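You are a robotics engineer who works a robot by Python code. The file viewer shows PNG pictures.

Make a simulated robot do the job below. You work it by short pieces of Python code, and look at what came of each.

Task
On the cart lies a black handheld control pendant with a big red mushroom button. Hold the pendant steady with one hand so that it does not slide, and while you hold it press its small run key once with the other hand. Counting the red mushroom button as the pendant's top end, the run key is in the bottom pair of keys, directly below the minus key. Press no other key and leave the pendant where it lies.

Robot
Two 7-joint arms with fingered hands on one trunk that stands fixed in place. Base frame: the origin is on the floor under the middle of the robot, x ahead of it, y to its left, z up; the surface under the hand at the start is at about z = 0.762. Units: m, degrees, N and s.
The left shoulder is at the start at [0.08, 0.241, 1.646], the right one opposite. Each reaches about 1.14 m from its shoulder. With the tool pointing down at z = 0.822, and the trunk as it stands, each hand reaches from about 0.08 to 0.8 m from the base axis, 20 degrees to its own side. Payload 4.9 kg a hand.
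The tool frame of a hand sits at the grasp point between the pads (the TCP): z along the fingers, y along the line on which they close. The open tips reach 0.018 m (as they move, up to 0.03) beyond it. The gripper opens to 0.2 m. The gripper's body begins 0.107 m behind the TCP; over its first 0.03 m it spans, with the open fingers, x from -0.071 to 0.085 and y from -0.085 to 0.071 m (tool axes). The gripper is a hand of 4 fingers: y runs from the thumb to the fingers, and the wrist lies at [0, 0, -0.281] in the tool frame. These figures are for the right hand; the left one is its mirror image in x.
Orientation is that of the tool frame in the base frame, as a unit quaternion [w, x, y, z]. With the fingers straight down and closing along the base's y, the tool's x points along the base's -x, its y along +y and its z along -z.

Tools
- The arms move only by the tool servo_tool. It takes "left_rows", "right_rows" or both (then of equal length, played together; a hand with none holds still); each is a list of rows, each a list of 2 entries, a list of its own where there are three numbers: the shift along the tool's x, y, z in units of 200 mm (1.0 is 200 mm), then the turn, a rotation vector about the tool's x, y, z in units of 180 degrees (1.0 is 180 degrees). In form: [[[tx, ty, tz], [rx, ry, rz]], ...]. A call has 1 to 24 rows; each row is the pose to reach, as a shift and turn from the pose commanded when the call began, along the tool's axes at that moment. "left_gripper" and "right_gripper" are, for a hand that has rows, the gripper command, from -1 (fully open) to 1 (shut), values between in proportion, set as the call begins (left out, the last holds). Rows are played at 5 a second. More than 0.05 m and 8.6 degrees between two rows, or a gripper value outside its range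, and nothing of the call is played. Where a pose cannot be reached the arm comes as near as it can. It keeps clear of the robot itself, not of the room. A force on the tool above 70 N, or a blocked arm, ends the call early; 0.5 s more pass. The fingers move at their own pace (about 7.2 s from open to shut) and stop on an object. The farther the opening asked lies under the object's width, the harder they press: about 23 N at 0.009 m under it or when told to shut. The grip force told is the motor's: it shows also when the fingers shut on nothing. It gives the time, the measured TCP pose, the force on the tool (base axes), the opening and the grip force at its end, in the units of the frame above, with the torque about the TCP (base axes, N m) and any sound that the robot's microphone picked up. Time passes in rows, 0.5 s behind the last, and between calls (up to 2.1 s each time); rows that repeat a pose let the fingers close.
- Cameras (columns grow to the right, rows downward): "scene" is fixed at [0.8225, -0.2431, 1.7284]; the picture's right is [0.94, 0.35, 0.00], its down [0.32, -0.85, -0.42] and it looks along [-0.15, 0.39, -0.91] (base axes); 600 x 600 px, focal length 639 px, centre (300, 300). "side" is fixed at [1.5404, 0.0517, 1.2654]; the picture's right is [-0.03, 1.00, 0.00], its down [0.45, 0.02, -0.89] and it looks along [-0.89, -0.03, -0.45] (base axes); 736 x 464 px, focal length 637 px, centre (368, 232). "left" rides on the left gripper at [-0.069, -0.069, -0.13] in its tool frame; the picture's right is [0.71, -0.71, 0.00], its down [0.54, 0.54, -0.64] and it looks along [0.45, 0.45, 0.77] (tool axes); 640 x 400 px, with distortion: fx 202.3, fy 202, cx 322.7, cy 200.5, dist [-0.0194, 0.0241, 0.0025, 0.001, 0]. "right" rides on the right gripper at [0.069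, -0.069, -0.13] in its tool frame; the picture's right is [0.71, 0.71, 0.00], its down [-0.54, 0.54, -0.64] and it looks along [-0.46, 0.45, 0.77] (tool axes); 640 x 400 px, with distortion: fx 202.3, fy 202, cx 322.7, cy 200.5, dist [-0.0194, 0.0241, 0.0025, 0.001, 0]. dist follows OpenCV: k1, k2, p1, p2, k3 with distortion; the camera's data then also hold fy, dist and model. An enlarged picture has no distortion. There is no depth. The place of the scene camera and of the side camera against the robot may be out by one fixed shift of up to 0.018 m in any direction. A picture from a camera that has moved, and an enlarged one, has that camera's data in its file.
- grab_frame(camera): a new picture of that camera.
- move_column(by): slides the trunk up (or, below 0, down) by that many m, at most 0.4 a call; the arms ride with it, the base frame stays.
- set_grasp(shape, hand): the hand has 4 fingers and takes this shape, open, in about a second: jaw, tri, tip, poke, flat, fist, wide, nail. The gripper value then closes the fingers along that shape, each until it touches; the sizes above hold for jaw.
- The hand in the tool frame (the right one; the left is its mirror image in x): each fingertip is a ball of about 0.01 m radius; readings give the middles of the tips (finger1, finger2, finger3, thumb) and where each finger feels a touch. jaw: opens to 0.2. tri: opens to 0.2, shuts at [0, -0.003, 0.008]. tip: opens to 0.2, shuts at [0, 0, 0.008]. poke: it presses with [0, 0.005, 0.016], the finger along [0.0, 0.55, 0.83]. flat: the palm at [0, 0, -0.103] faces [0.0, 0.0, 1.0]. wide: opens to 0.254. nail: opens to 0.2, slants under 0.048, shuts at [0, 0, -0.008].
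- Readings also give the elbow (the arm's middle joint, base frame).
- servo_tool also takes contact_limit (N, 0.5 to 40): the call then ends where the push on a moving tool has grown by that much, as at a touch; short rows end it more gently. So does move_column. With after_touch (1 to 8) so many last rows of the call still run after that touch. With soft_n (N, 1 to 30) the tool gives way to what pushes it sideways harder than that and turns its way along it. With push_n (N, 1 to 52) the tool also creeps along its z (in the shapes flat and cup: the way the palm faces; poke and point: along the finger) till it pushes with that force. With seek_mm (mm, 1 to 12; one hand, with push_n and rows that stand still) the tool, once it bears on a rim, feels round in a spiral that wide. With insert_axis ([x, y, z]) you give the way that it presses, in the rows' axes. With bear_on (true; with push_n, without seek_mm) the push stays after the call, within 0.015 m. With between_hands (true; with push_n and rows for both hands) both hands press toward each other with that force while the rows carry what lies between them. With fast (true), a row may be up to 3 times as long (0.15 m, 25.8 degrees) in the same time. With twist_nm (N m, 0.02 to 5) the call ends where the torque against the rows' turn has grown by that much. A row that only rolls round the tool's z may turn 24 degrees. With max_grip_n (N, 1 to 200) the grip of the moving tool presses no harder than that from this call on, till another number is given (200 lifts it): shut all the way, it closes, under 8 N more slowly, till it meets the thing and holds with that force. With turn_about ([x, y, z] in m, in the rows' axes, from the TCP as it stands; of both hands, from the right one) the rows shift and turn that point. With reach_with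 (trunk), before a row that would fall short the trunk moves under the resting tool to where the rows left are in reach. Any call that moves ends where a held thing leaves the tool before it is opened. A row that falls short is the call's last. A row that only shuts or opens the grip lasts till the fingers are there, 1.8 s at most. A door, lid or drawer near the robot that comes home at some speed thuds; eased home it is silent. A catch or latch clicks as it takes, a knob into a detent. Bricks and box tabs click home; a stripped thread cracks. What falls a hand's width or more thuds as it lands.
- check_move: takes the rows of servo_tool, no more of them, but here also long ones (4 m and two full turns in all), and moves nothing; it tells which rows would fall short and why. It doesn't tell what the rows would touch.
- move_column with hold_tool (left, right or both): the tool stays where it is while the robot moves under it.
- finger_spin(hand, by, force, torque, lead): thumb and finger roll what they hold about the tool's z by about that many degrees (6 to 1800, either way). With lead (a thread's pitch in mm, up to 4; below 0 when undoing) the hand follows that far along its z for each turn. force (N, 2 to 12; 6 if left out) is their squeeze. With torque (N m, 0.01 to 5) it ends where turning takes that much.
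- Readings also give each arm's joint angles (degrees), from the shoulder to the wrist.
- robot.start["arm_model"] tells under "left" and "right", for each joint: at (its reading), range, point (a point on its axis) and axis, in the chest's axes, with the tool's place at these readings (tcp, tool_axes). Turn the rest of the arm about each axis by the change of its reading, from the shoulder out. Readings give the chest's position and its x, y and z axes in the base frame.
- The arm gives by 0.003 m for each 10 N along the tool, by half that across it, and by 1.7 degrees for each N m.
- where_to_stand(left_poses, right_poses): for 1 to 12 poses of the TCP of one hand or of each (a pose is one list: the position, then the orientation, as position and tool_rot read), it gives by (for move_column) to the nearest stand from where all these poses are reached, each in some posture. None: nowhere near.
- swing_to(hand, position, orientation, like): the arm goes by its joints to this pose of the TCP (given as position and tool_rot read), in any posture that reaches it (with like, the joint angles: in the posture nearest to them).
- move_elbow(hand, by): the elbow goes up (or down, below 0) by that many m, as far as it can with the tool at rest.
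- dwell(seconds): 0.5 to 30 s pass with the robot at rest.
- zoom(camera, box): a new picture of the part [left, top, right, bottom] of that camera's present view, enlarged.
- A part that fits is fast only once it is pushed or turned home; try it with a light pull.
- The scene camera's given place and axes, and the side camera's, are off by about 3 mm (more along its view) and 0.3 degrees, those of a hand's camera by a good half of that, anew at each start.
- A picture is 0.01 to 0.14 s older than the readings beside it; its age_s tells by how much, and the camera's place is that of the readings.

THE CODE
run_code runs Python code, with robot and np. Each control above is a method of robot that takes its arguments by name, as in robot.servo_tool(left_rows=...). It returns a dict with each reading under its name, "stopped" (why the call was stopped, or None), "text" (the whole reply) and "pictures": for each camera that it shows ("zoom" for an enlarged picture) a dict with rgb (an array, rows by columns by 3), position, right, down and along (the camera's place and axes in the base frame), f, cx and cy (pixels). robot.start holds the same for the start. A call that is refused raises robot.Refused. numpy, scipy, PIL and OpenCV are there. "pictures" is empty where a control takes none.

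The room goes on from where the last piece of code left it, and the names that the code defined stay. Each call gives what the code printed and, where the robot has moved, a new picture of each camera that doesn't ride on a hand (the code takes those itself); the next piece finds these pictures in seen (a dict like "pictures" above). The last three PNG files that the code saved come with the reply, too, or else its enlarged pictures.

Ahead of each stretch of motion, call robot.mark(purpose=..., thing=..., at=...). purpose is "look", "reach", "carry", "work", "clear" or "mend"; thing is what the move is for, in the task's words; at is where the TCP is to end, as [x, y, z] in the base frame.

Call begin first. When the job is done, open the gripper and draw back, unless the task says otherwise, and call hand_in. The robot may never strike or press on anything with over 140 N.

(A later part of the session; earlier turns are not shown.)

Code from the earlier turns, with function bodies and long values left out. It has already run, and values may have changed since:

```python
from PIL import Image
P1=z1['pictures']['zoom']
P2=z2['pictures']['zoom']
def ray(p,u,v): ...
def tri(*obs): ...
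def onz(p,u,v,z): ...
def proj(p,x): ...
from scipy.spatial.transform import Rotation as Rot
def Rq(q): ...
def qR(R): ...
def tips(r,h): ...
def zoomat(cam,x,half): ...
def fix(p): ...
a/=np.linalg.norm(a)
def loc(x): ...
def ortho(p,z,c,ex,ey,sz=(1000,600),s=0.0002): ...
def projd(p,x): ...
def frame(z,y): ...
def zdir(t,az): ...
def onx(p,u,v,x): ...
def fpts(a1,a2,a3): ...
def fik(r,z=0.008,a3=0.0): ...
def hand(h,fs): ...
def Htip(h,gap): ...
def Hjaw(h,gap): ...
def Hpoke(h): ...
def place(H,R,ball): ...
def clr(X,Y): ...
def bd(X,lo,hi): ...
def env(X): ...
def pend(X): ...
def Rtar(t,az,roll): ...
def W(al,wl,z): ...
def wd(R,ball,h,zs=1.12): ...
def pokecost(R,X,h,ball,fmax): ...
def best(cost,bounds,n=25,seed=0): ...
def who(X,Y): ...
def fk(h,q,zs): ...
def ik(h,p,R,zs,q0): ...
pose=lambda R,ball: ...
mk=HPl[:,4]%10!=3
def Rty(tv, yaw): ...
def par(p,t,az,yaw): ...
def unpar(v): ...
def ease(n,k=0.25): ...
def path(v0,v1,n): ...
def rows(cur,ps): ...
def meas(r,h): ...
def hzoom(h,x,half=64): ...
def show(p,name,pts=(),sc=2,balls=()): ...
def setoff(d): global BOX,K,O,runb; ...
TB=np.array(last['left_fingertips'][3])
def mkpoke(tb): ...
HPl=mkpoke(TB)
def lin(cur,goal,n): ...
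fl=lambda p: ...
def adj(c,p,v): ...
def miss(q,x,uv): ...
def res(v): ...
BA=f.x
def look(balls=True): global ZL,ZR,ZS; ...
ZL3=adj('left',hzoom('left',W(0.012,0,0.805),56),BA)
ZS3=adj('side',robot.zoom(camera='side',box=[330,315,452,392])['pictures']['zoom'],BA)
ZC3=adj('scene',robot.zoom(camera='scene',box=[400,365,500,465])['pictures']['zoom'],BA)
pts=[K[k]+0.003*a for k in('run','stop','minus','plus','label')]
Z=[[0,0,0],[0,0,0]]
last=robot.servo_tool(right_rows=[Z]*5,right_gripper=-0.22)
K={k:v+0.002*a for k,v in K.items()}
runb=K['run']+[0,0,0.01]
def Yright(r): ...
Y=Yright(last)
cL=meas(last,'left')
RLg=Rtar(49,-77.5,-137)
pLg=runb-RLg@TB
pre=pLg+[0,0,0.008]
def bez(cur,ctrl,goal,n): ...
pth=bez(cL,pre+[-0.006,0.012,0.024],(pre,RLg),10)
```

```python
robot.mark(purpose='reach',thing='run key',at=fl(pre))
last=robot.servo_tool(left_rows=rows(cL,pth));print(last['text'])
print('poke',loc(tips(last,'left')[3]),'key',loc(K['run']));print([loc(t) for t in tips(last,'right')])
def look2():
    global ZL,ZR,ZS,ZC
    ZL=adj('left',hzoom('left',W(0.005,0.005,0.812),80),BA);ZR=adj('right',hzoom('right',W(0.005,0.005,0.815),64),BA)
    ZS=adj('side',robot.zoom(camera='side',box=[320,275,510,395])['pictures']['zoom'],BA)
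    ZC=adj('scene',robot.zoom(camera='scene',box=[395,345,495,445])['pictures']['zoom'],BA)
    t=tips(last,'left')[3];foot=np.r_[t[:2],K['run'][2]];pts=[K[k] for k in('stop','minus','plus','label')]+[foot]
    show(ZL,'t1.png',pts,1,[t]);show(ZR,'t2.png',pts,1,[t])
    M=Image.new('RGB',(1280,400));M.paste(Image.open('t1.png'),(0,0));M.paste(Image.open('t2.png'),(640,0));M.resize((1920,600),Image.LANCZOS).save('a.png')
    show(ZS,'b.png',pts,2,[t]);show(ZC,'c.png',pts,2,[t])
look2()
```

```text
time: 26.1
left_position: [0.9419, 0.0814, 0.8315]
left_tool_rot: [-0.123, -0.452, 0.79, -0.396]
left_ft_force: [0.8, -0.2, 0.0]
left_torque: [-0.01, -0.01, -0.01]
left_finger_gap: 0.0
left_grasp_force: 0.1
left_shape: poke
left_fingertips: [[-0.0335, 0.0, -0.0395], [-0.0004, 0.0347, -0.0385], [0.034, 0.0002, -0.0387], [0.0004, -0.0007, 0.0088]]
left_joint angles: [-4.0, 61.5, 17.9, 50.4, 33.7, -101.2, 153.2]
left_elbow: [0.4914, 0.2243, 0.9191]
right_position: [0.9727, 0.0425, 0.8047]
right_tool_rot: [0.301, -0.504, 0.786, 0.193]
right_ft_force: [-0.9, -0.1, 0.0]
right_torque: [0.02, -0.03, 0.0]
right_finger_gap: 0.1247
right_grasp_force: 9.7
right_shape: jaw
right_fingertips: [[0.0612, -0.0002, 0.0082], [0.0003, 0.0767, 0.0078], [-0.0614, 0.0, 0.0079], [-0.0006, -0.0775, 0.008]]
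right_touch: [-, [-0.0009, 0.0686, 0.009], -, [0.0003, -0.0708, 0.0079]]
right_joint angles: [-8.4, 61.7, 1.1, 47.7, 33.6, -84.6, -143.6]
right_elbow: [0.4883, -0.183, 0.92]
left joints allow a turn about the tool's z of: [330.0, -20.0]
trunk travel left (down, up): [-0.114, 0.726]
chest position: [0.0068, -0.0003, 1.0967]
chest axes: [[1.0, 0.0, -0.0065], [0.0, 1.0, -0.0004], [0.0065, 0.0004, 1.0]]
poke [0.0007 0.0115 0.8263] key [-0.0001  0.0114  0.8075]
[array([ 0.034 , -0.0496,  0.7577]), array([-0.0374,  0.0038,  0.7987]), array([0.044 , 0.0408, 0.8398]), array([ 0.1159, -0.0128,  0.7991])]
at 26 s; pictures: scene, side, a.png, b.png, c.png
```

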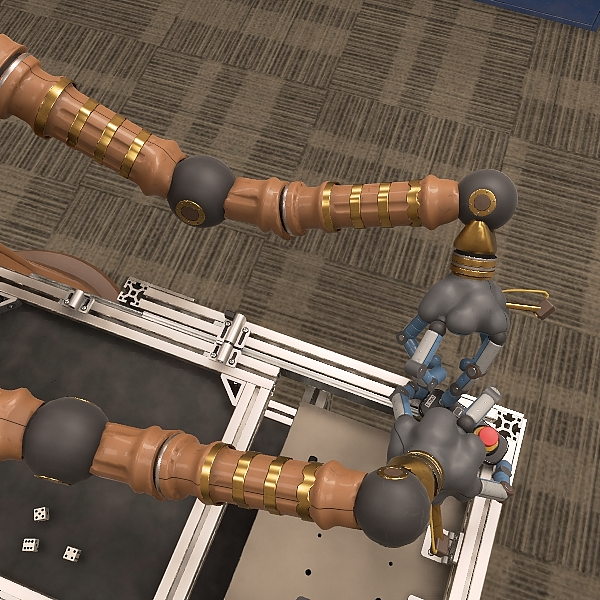

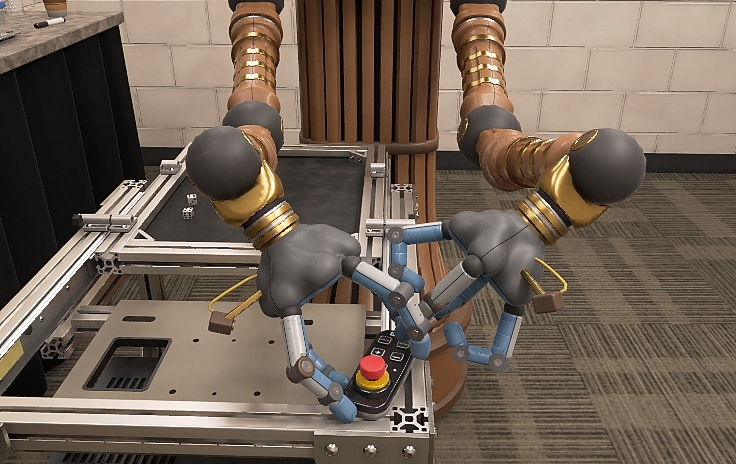

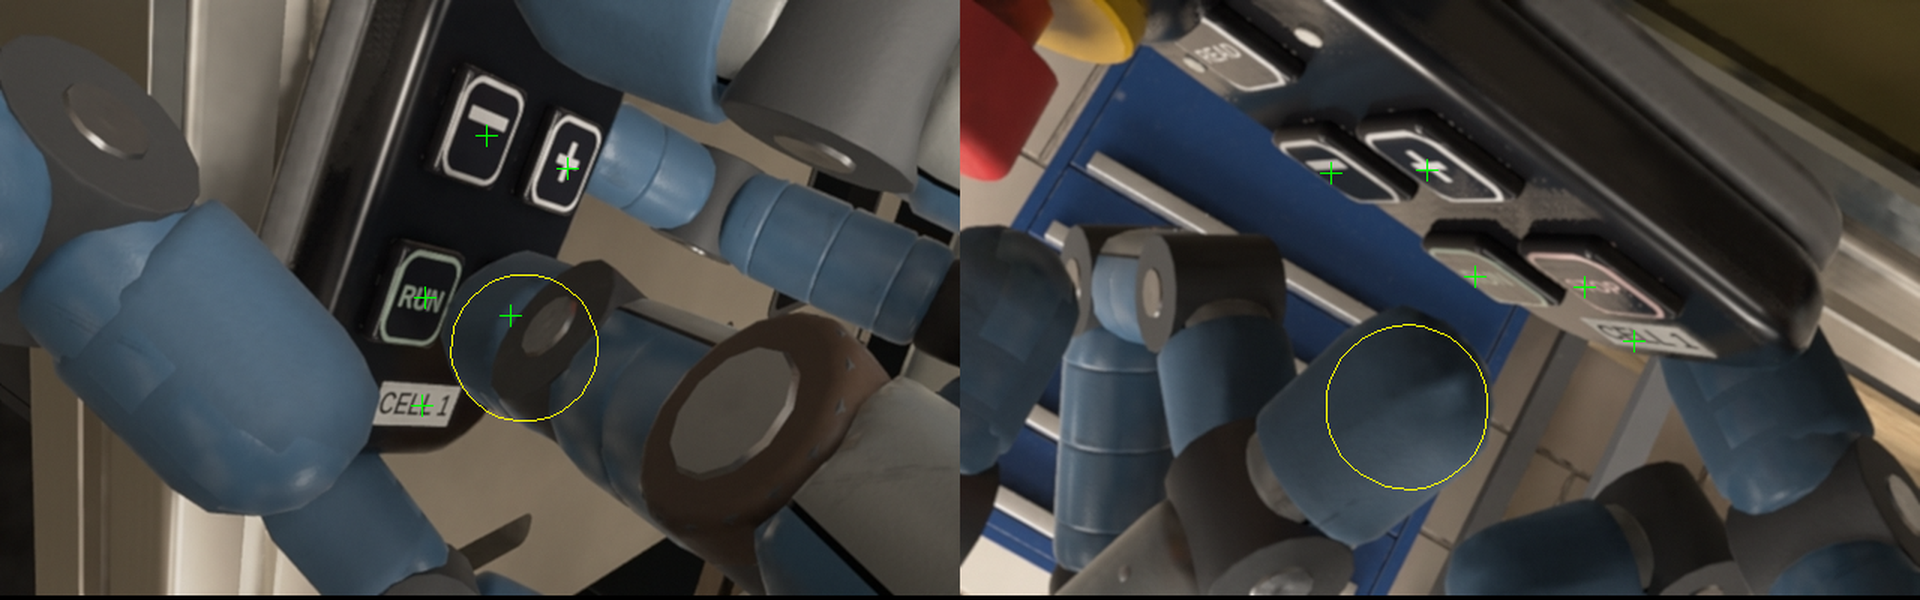

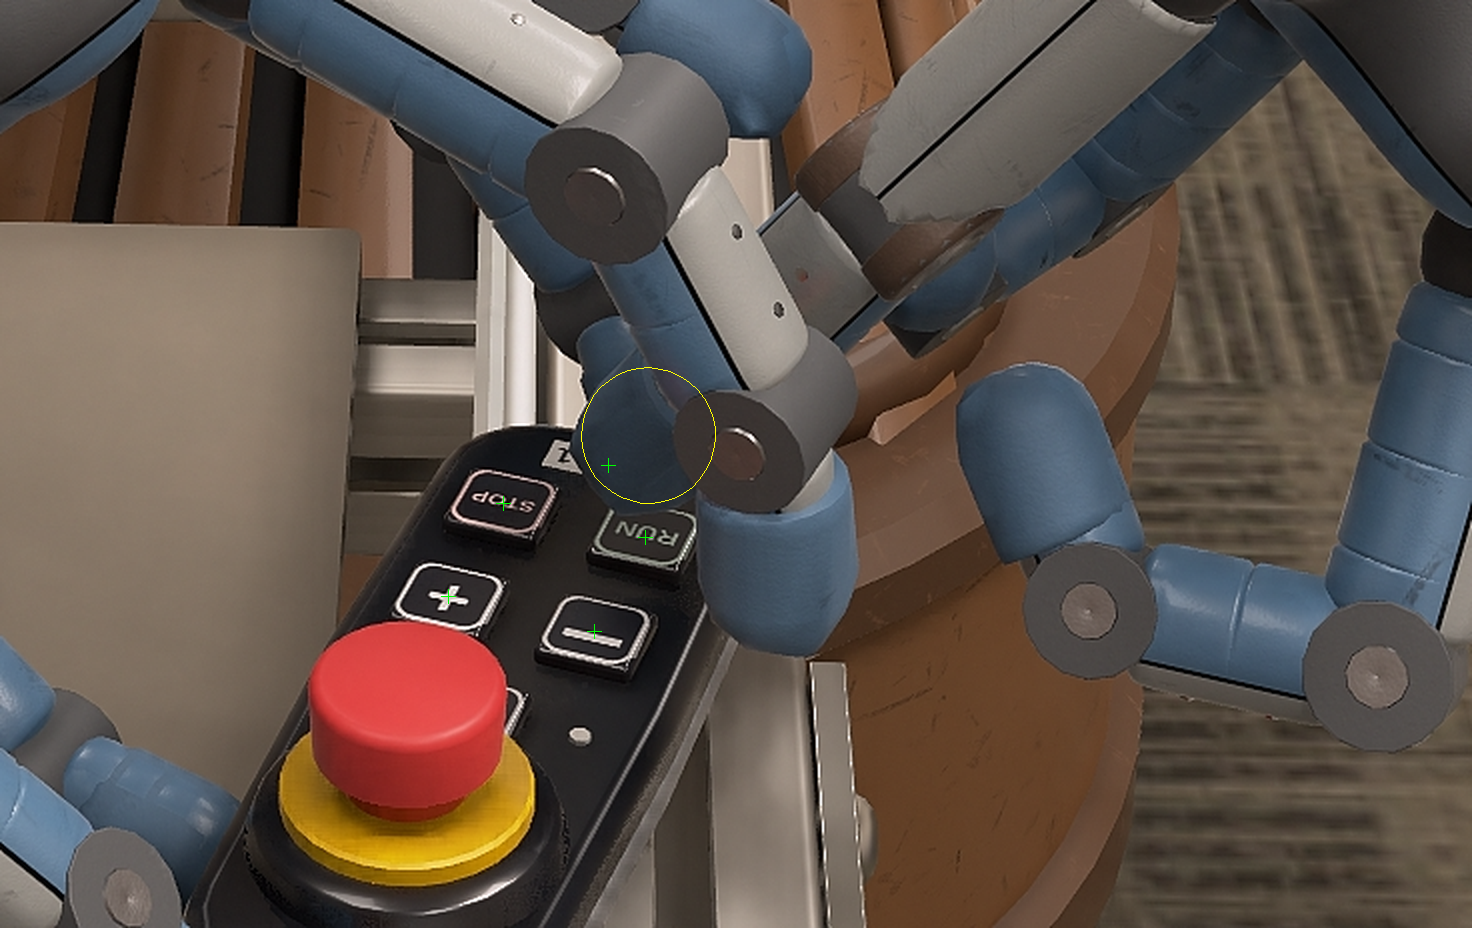

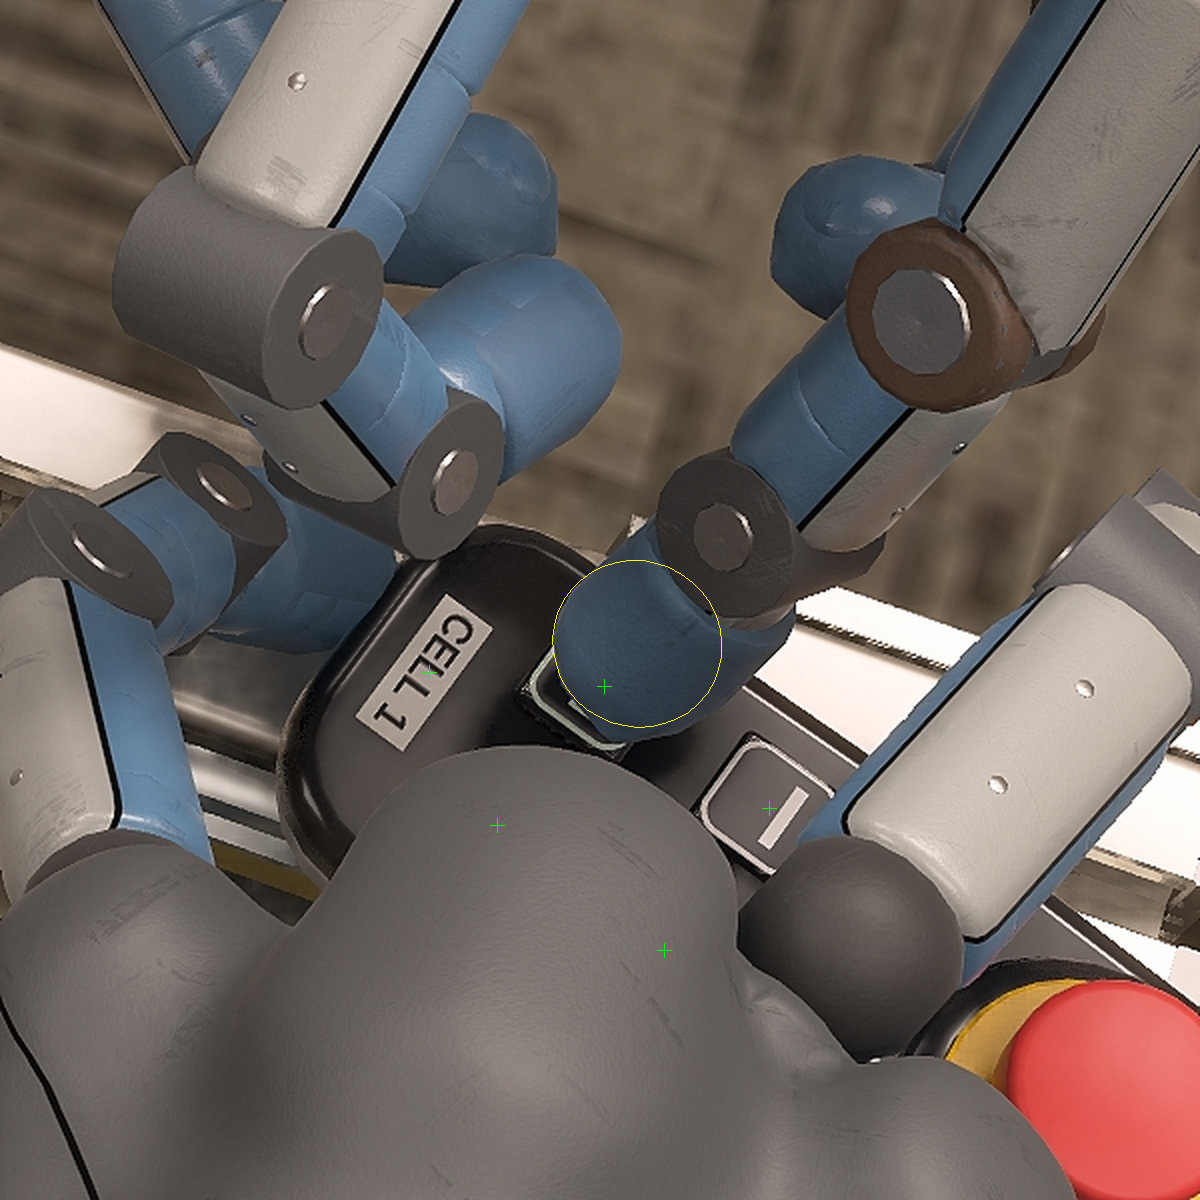

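```python
p0,R0l=meas(last,'left');sh=-0.0015*a
dn=[0.003,0.0055,0.0075]+list(np.arange(0.0085,0.0206,0.001))
ps=[(p0+sh*min(1,(i+1)/2)-[0,0,d],R0l) for i,d in enumerate(dn)]
back=[(p0+sh+np.array(d),R0l) for d in([0,0,0.001],[-0.002,0.008,0.010])]
Y=Yright(last)
for p,R in back:
    for e in(0,0.008):print(clr(place(HPl,R,p+R@TB+[0,0,e]),Y).round(4))
robot.mark(purpose='work',thing='run key',at=fl(p0+sh-[0,0,0.011]))
last=robot.servo_tool(left_rows=rows((p0,R0l),ps+back),contact_limit=8,after_touch=2);print(len(ps),last['stopped']);print(last['text'])
print('poke',loc(tips(last,'left')[3]));look2()
```

```text
0.0135
0.0128
0.0193
0.0194
16 None
time: 29.9
left_position: [0.9385, 0.0887, 0.85]
left_tool_rot: [-0.123, -0.452, 0.79, -0.396]
left_ft_force: [-0.8, -0.3, 0.0]
left_torque: [-0.04, 0.02, -0.04]
left_finger_gap: 0.0
left_grasp_force: 0.1
left_shape: poke
left_fingertips: [[-0.0335, 0.0, -0.0395], [-0.0004, 0.0347, -0.0385], [0.034, 0.0002, -0.0387], [-0.0001, -0.0017, 0.009]]
left_joint angles: [-3.7, 62.1, 18.2, 52.1, 33.6, -103.3, 154.2]
left_elbow: [0.4949, 0.2233, 0.9223]
right_position: [0.9727, 0.0425, 0.8047]
right_tool_rot: [0.301, -0.504, 0.786, 0.193]
right_ft_force: [0.7, -0.7, 0.3]
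right_torque: [-0.01, 0.03, -0.02]
right_finger_gap: 0.1253
right_grasp_force: 6.1
right_shape: jaw
right_fingertips: [[0.0615, -0.0007, 0.0078], [0.0003, 0.0767, 0.0078], [-0.0617, 0.0002, 0.008], [-0.0004, -0.0782, 0.0089]]
right_touch: [-, [-0.0013, 0.0677, 0.0094], -, [0.0001, -0.0709, 0.0075]]
right_joint angles: [-8.4, 61.6, 1.1, 47.7, 33.6, -84.7, -143.5]
right_elbow: [0.4883, -0.183, 0.92]
left joints allow a turn about the tool's z of: [330.0, -20.0]
a touch in row 11; it went on from row 17
trunk travel left (down, up): [-0.115, 0.725]
chest position: [0.0068, -0.0003, 1.0967]
chest axes: [[1.0, 0.0, -0.0065], [0.0, 1.0, -0.0005], [0.0065, 0.0005, 1.0]]
heard: click
poke [-0.0037  0.0176  0.8449]
at 30 s; pictures: scene, side, a.png, b.png, c.png
```

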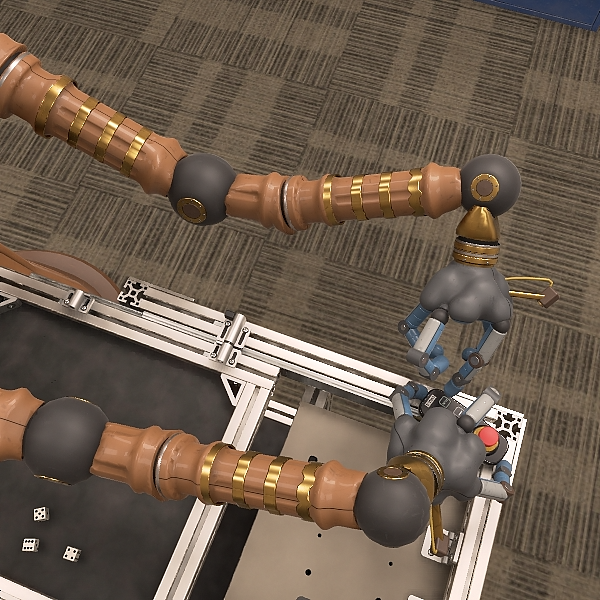

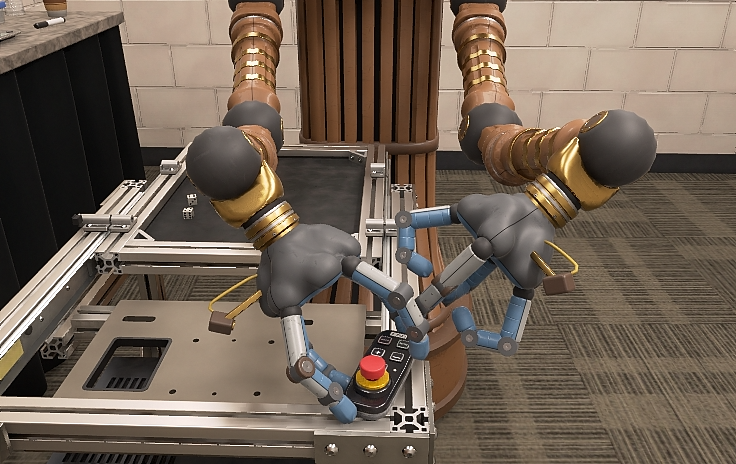

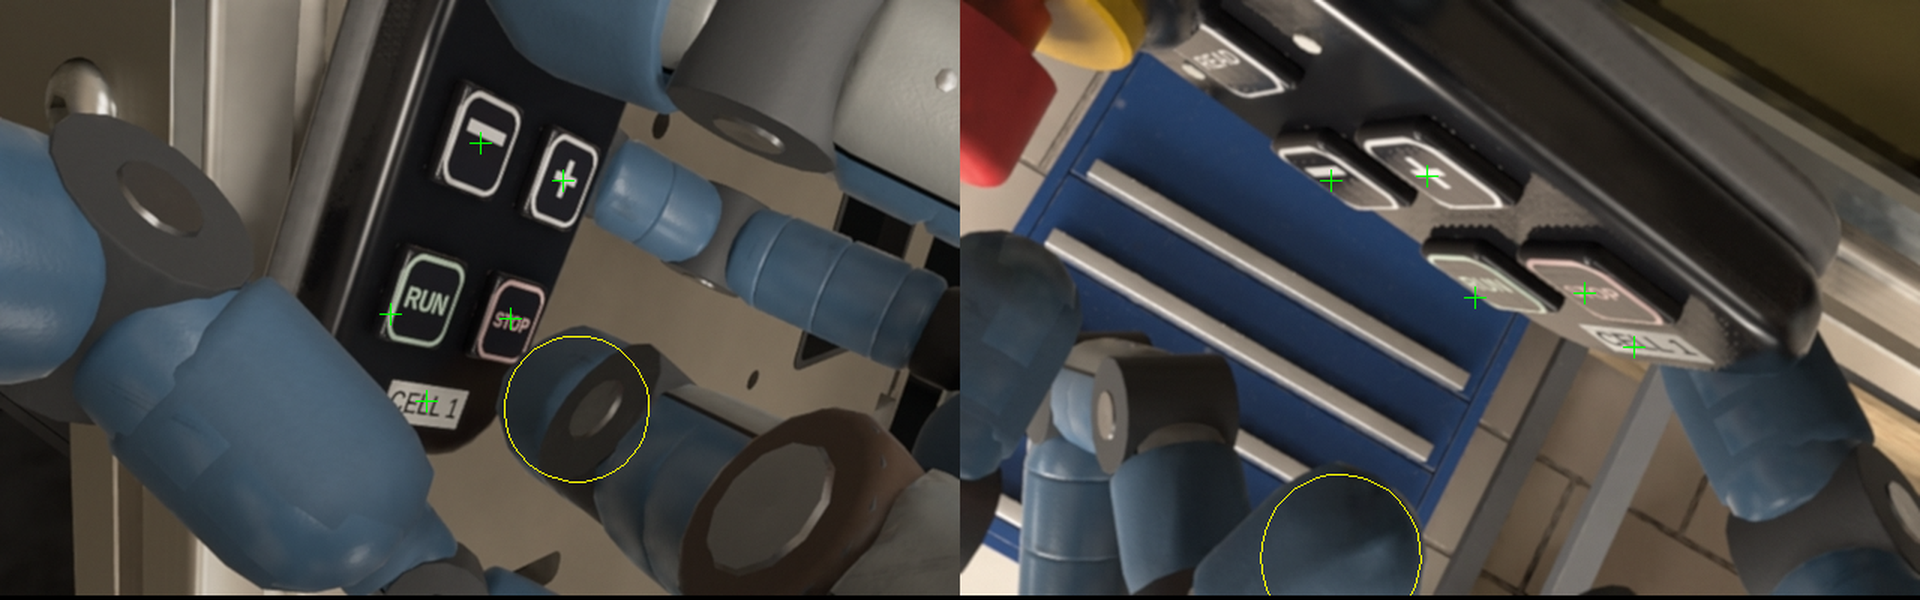

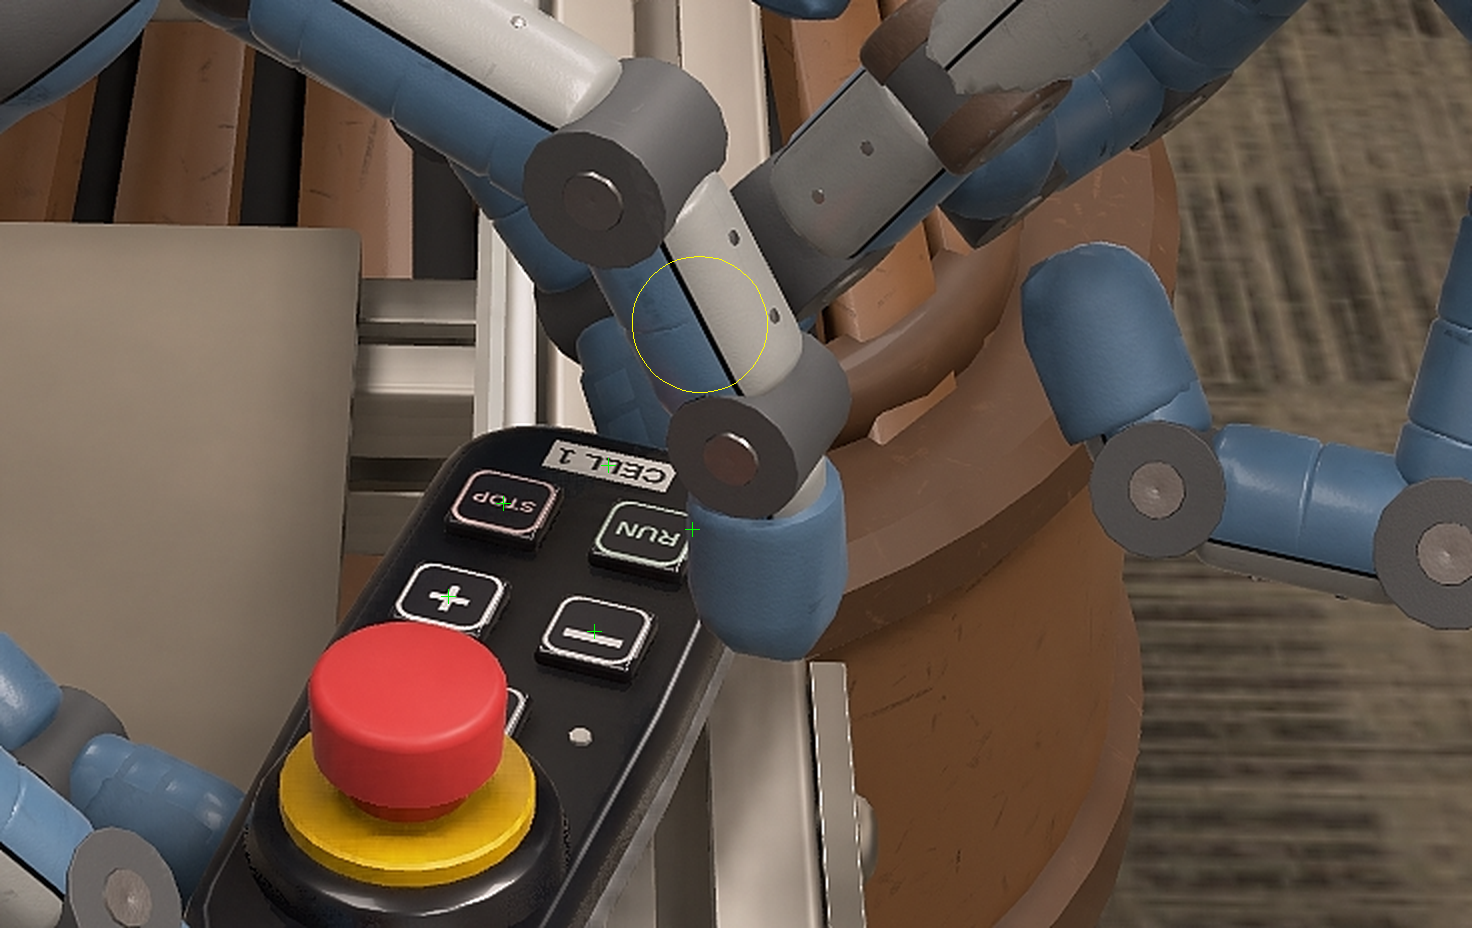

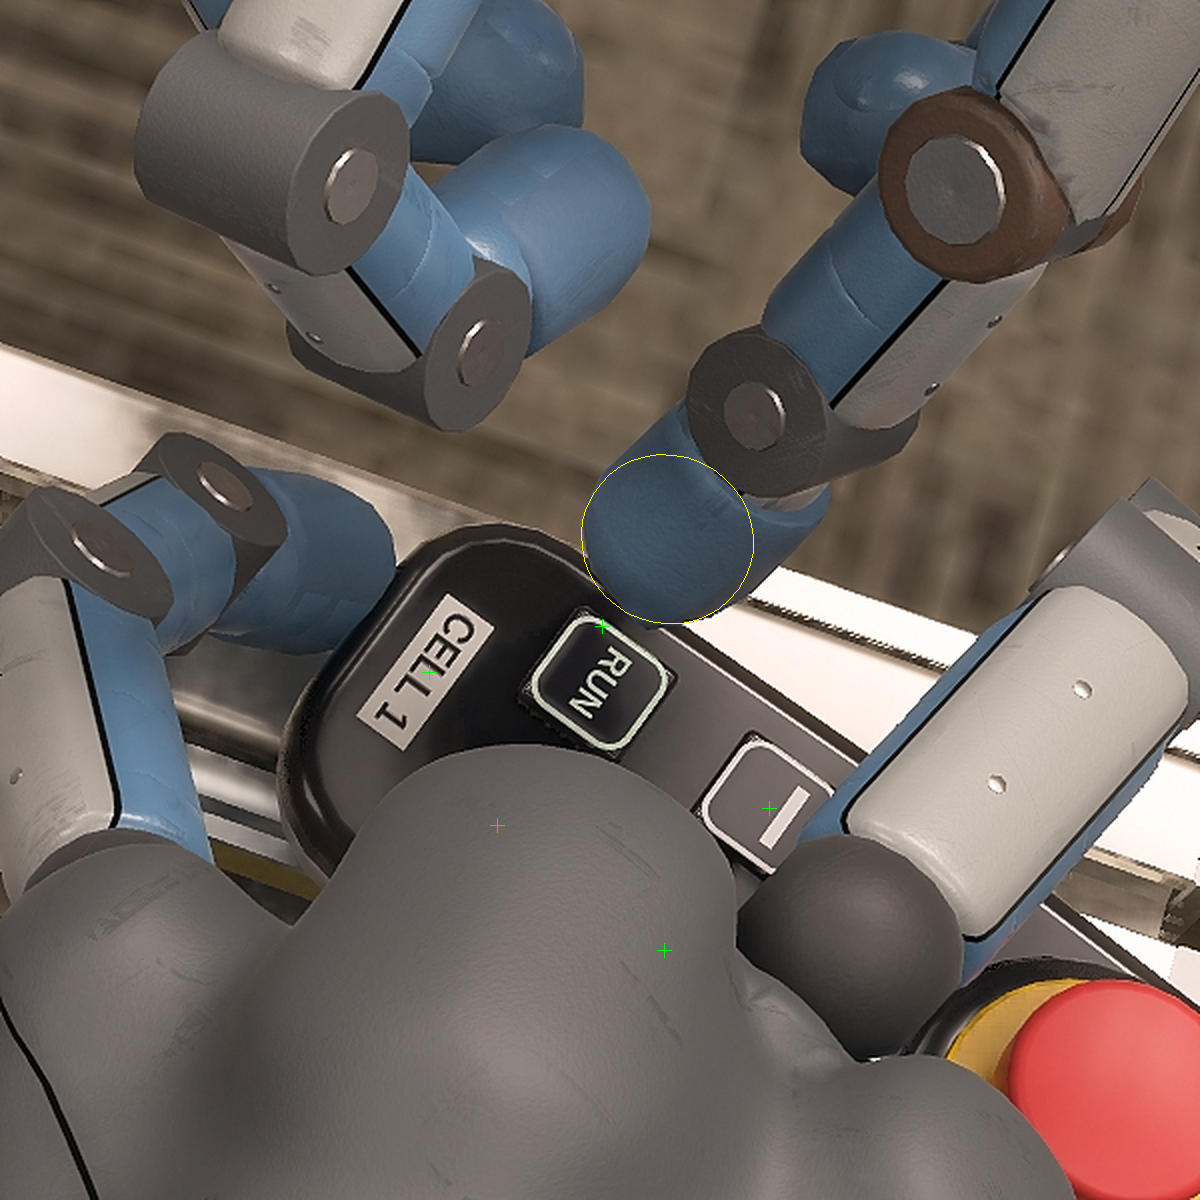

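```python
cL=meas(last,'left');gl=np.array([0.905,0.20,0.94])
pth=lin(cL,(gl,cL[1]),8);Y=Yright(last)
print([clr(place(HPl,R,p+R@TB),Y).round(3) for p,R in pth])
ck=robot.check_move(left_rows=rows(cL,pth));print(ck['text'])
assert ck['text'].startswith('every row')
robot.mark(purpose='clear',thing='run key and pendant',at=fl(gl))
last=robot.servo_tool(left_rows=rows(cL,pth),right_rows=[Z]*8,right_gripper=-0.53);print(last['text'])
print([loc(t) for t in tips(last,'right')]);look()
```

```text
[np.float64(0.025), np.float64(0.038), np.float64(0.052), np.float64(0.068), np.float64(0.084), np.float64(0.101), np.float64(0.119), np.float64(0.128)]
every row is in reach
left fingertips at the last pose, as now bent (base frame): [[0.917, 0.25, 0.948], [0.871, 0.238, 0.949], [0.879, 0.208, 0.986], [0.907, 0.194, 0.936]]
time: 32.5
left_position: [0.9047, 0.2002, 0.941]
left_tool_rot: [-0.123, -0.452, 0.79, -0.396]
left_ft_force: [-0.4, -0.4, 0.2]
left_torque: [0.03, -0.01, 0.02]
left_finger_gap: 0.0
left_grasp_force: 0.1
left_shape: poke
left_fingertips: [[-0.0335, 0.0, -0.0395], [-0.0004, 0.0347, -0.0385], [0.034, 0.0002, -0.0387], [0.0002, -0.0012, 0.0083]]
left_joint angles: [4.2, 65.3, 16.9, 58.9, 38.2, -116.1, 157.3]
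left_elbow: [0.5001, 0.2839, 0.947]
right_position: [0.9725, 0.0429, 0.8043]
right_tool_rot: [0.301, -0.504, 0.786, 0.193]
right_ft_force: [0.6, -0.5, 0.6]
right_torque: [0.0, -0.03, 0.01]
right_finger_gap: 0.1539
right_grasp_force: 0.0
right_shape: jaw
right_fingertips: [[0.0858, -0.0004, 0.0078], [-0.0003, 0.0872, 0.0078], [-0.0853, -0.0003, 0.008], [0.0001, -0.087, 0.0086]]
right_joint angles: [-8.4, 61.6, 1.1, 47.8, 33.6, -84.6, -143.5]
right_elbow: [0.4883, -0.183, 0.92]
left joints allow a turn about the tool's z of: [340.0, -10.0]
right joints allow a turn about the tool's z of: [340.0, -30.0]
trunk travel left (down, up): [-0.115, 0.725]
chest position: [0.0068, 0.0001, 1.0971]
chest axes: [[1.0, 0.0, -0.0064], [-0.0001, 1.0, -0.0009], [0.0064, 0.0009, 1.0]]
[array([ 0.0317, -0.0678,  0.7412]), array([-0.0481,  0.0058,  0.7987]), array([0.046 , 0.0589, 0.8553]), array([ 0.125 , -0.0137,  0.7978])]
at 32 s; pictures: scene, side, a.png, b.png, c.png
```

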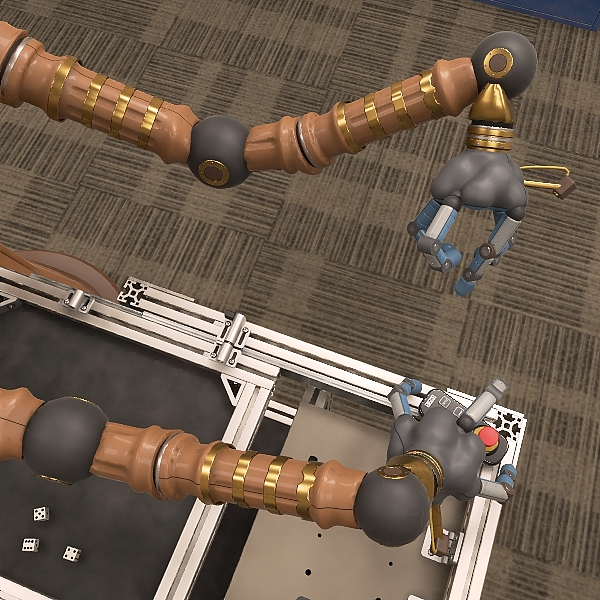

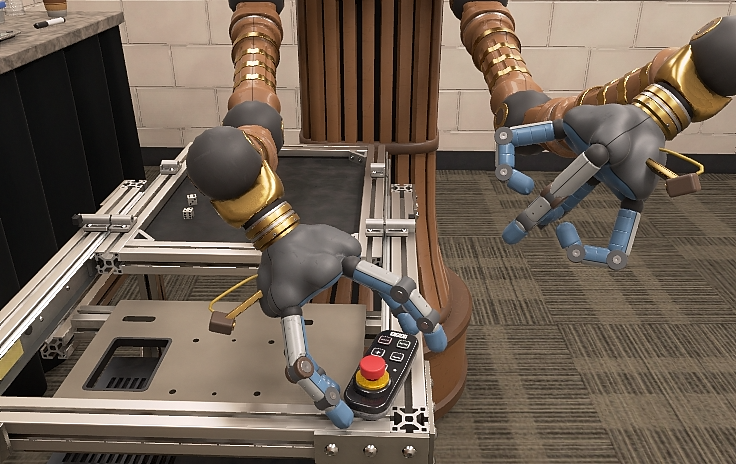

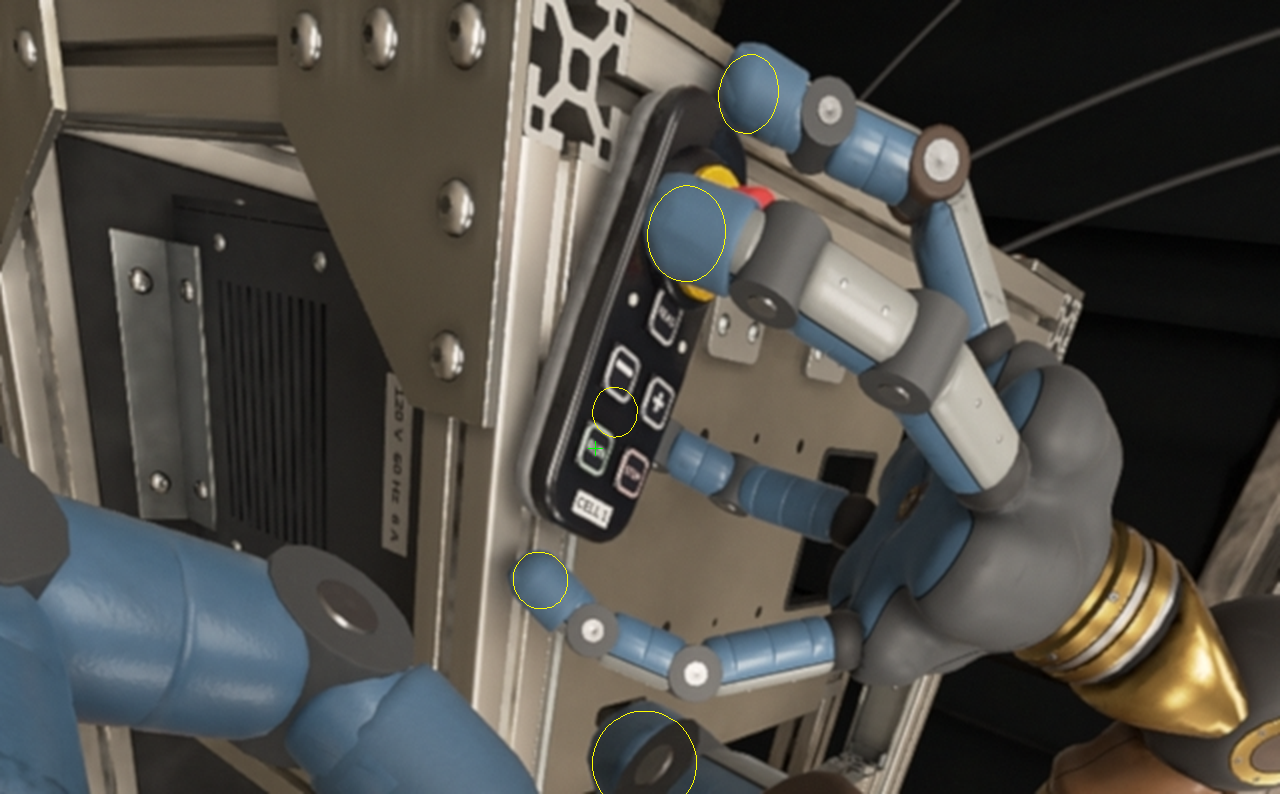

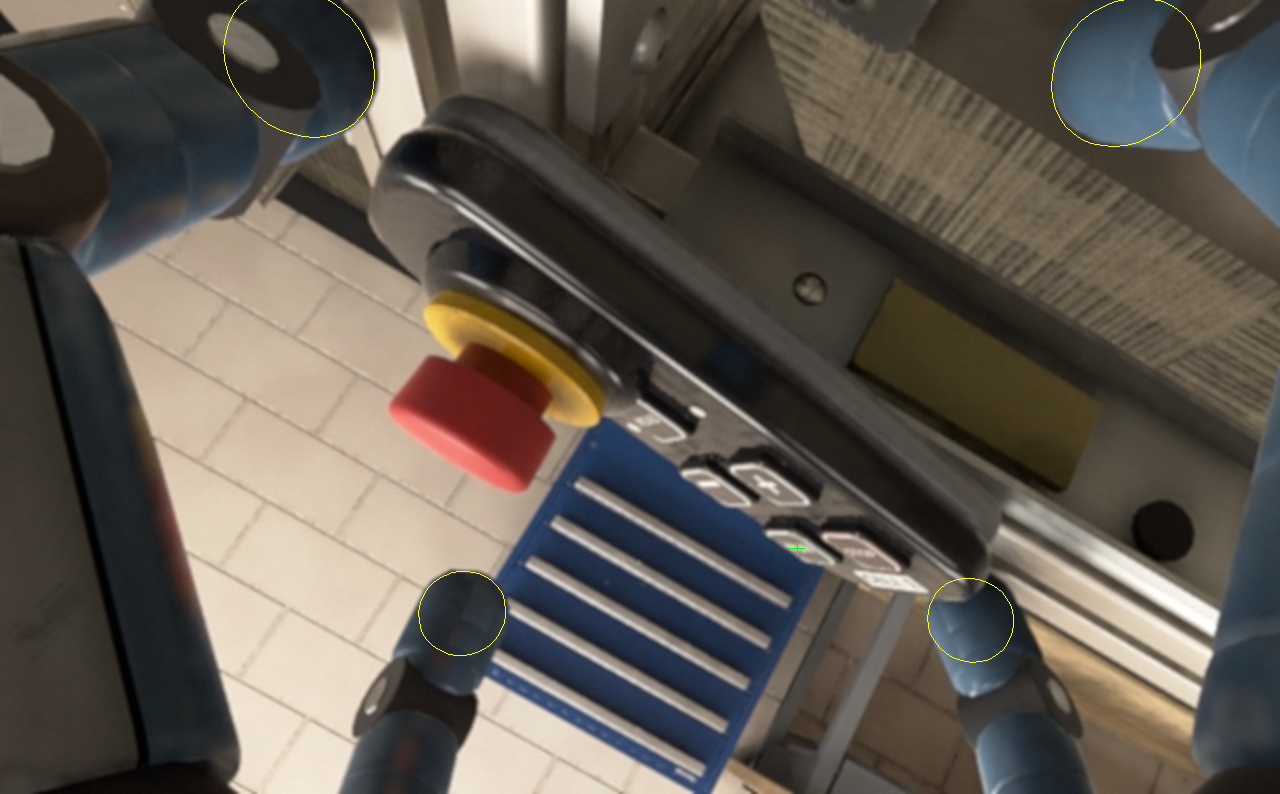

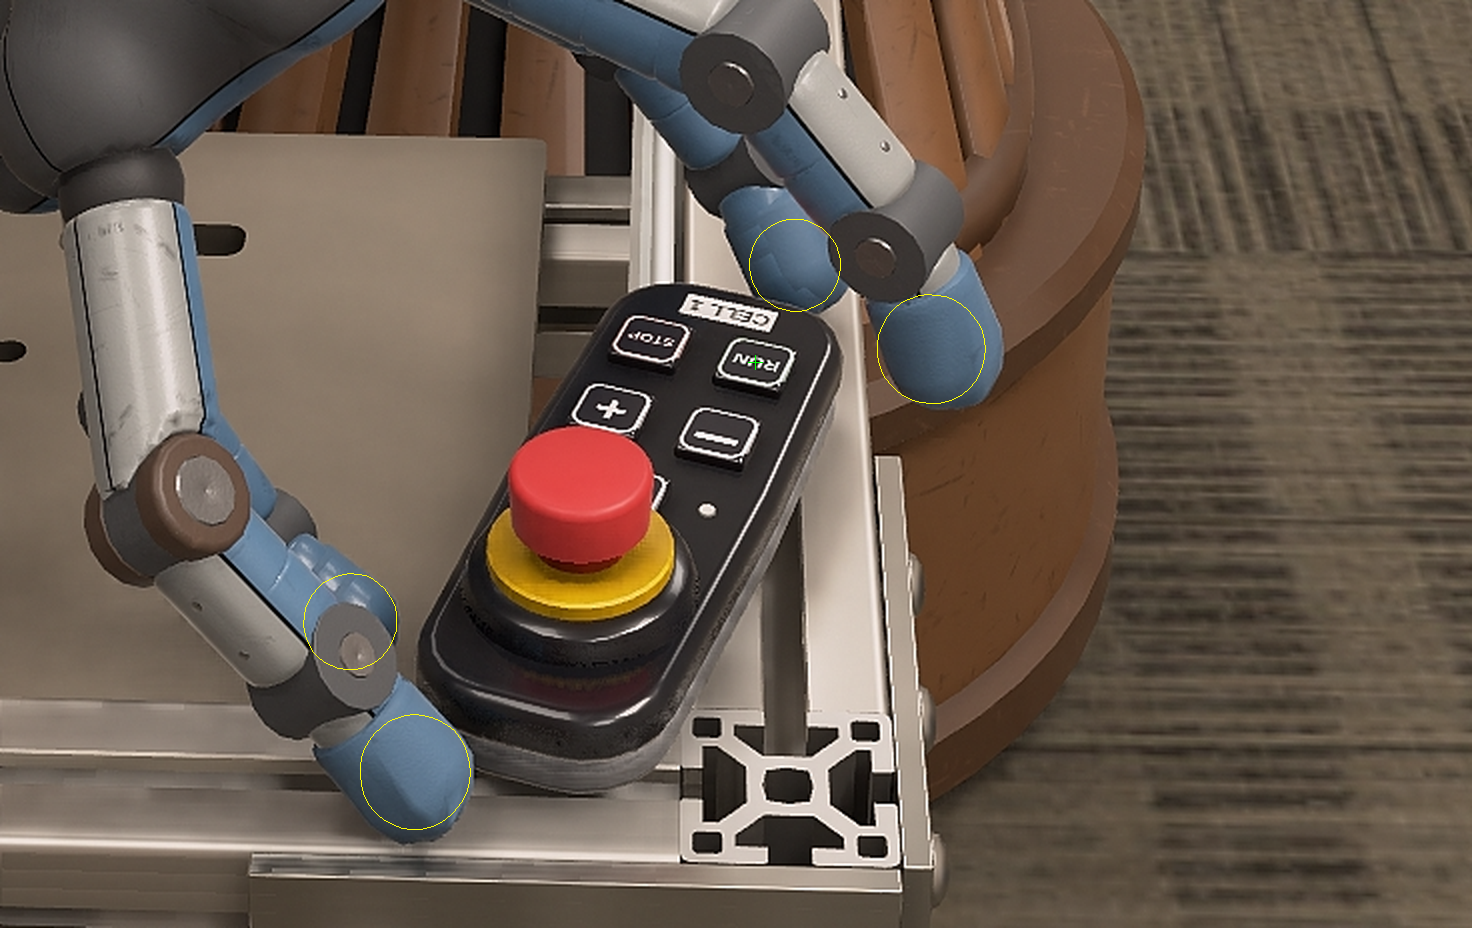

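```python
cR=meas(last,'right');gr=np.array([0.935,-0.04,0.99])
pth=bez(cR,cR[0]+[0.002,0,0.13],(gr,cR[1]),10)
ck=robot.check_move(right_rows=rows(cR,pth));print(ck['text'])
assert ck['text'].startswith('every row')
robot.mark(purpose='clear',thing='pendant',at=fl(gr))
last=robot.servo_tool(right_rows=rows(cR,pth),right_gripper=-1);print(last['text'])
e1=robot.zoom(camera='scene',box=[405,370,525,490])['pictures']['zoom'];e2=robot.zoom(camera='side',box=[325,315,445,435])['pictures']['zoom']
Image.fromarray(np.hstack([P1['rgb'],e1['rgb']])).save('a.png');Image.fromarray(np.hstack([P2['rgb'],e2['rgb']])).save('b.png')
```

```text
every row is in reach
right fingertips at the last pose, as now bent (base frame): [[0.911, -0.093, 0.926], [0.859, 0.001, 0.983], [0.964, 0.023, 1.041], [1.017, -0.071, 0.983]]
time: 34.9
left_position: [0.9048, 0.1999, 0.9409]
left_tool_rot: [-0.123, -0.452, 0.79, -0.396]
left_ft_force: [0.4, -0.8, 0.3]
left_torque: [0.03, 0.02, 0.01]
left_finger_gap: 0.0
left_grasp_force: 0.0
left_shape: poke
left_fingertips: [[-0.0335, 0.0, -0.0395], [-0.0004, 0.0347, -0.0385], [0.034, 0.0002, -0.0387], [0.0002, -0.0012, 0.0083]]
left_joint angles: [4.2, 65.3, 16.9, 58.8, 38.2, -116.0, 157.3]
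left_elbow: [0.5001, 0.2839, 0.947]
right_position: [0.9355, -0.0388, 0.9894]
right_tool_rot: [0.302, -0.504, 0.786, 0.193]
right_ft_force: [-0.7, 0.1, -0.9]
right_torque: [-0.01, 0.01, 0.0]
right_finger_gap: 0.2
right_grasp_force: 0.1
right_shape: jaw
right_fingertips: [[0.1104, -0.0003, 0.0083], [0.0003, 0.1102, 0.0075], [-0.1095, 0.0001, 0.0081], [-0.0004, -0.1102, 0.0077]]
right_joint angles: [-3.0, 67.8, 1.6, 62.7, 36.6, -104.9, -135.4]
right_elbow: [0.5066, -0.2188, 0.967]
right joints allow a turn about the tool's z of: [350.0, -40.0]
trunk travel left (down, up): [-0.115, 0.725]
chest position: [0.0068, -0.0001, 1.0971]
chest axes: [[1.0, 0.0001, -0.0064], [-0.0001, 1.0, -0.0006], [0.0064, 0.0006, 1.0]]
at 35 s; pictures: scene, side, a.png, b.png
```

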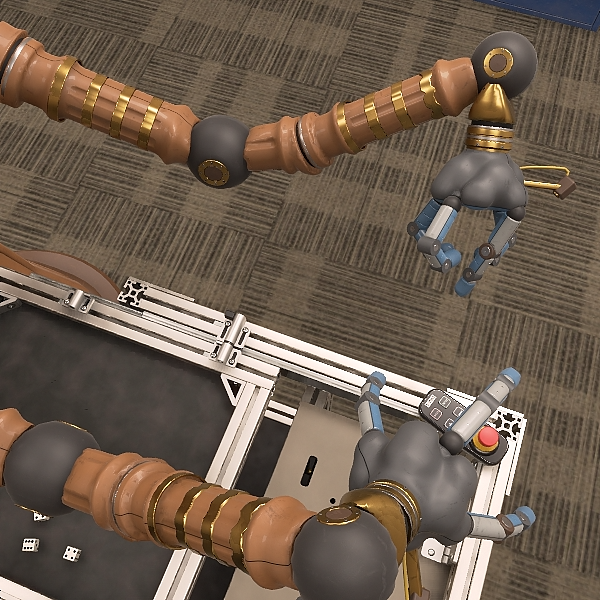

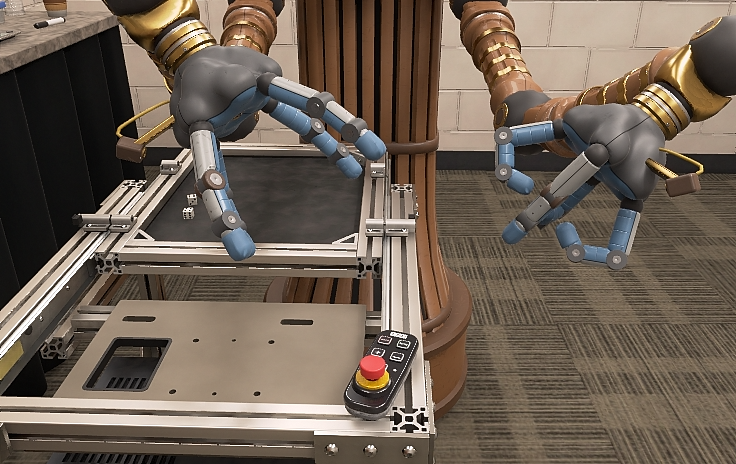

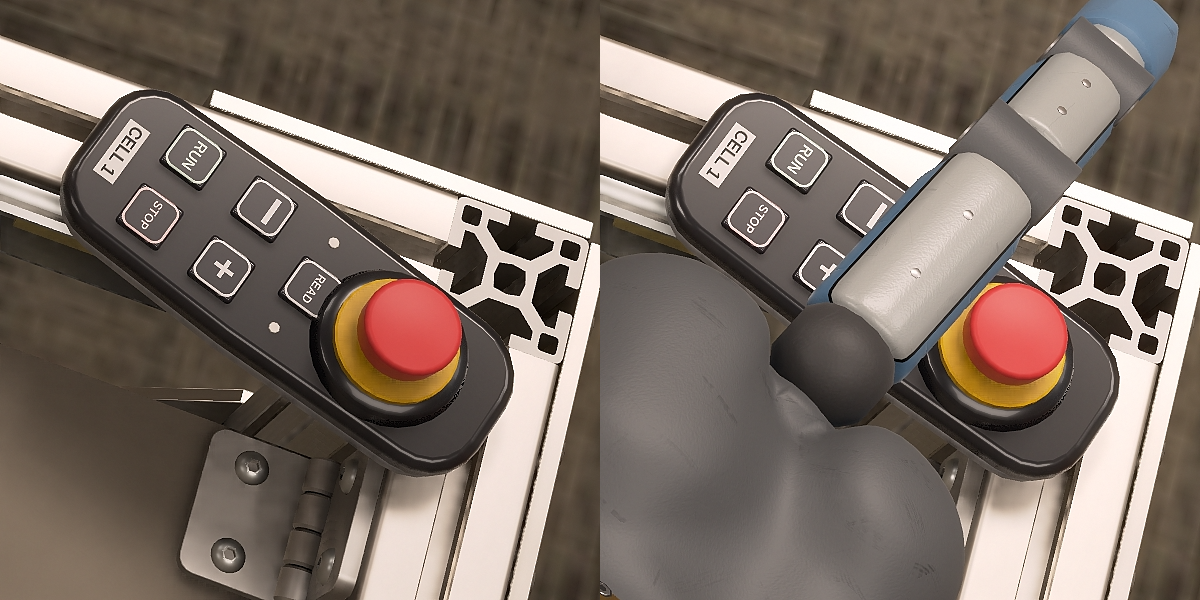

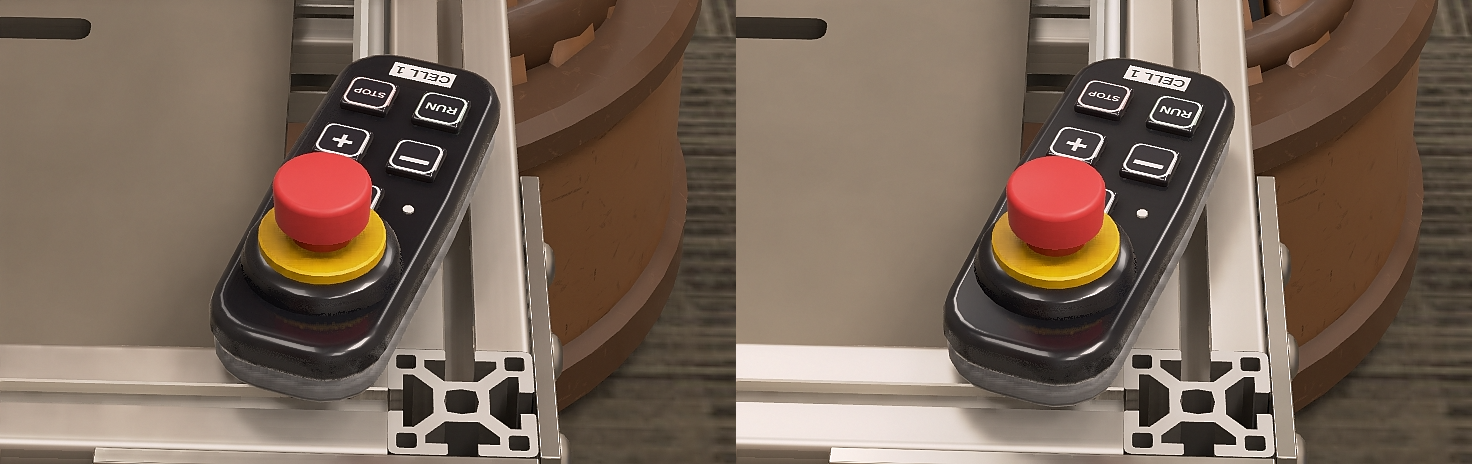

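Request:
hand_in()

```text
Handed in.
```

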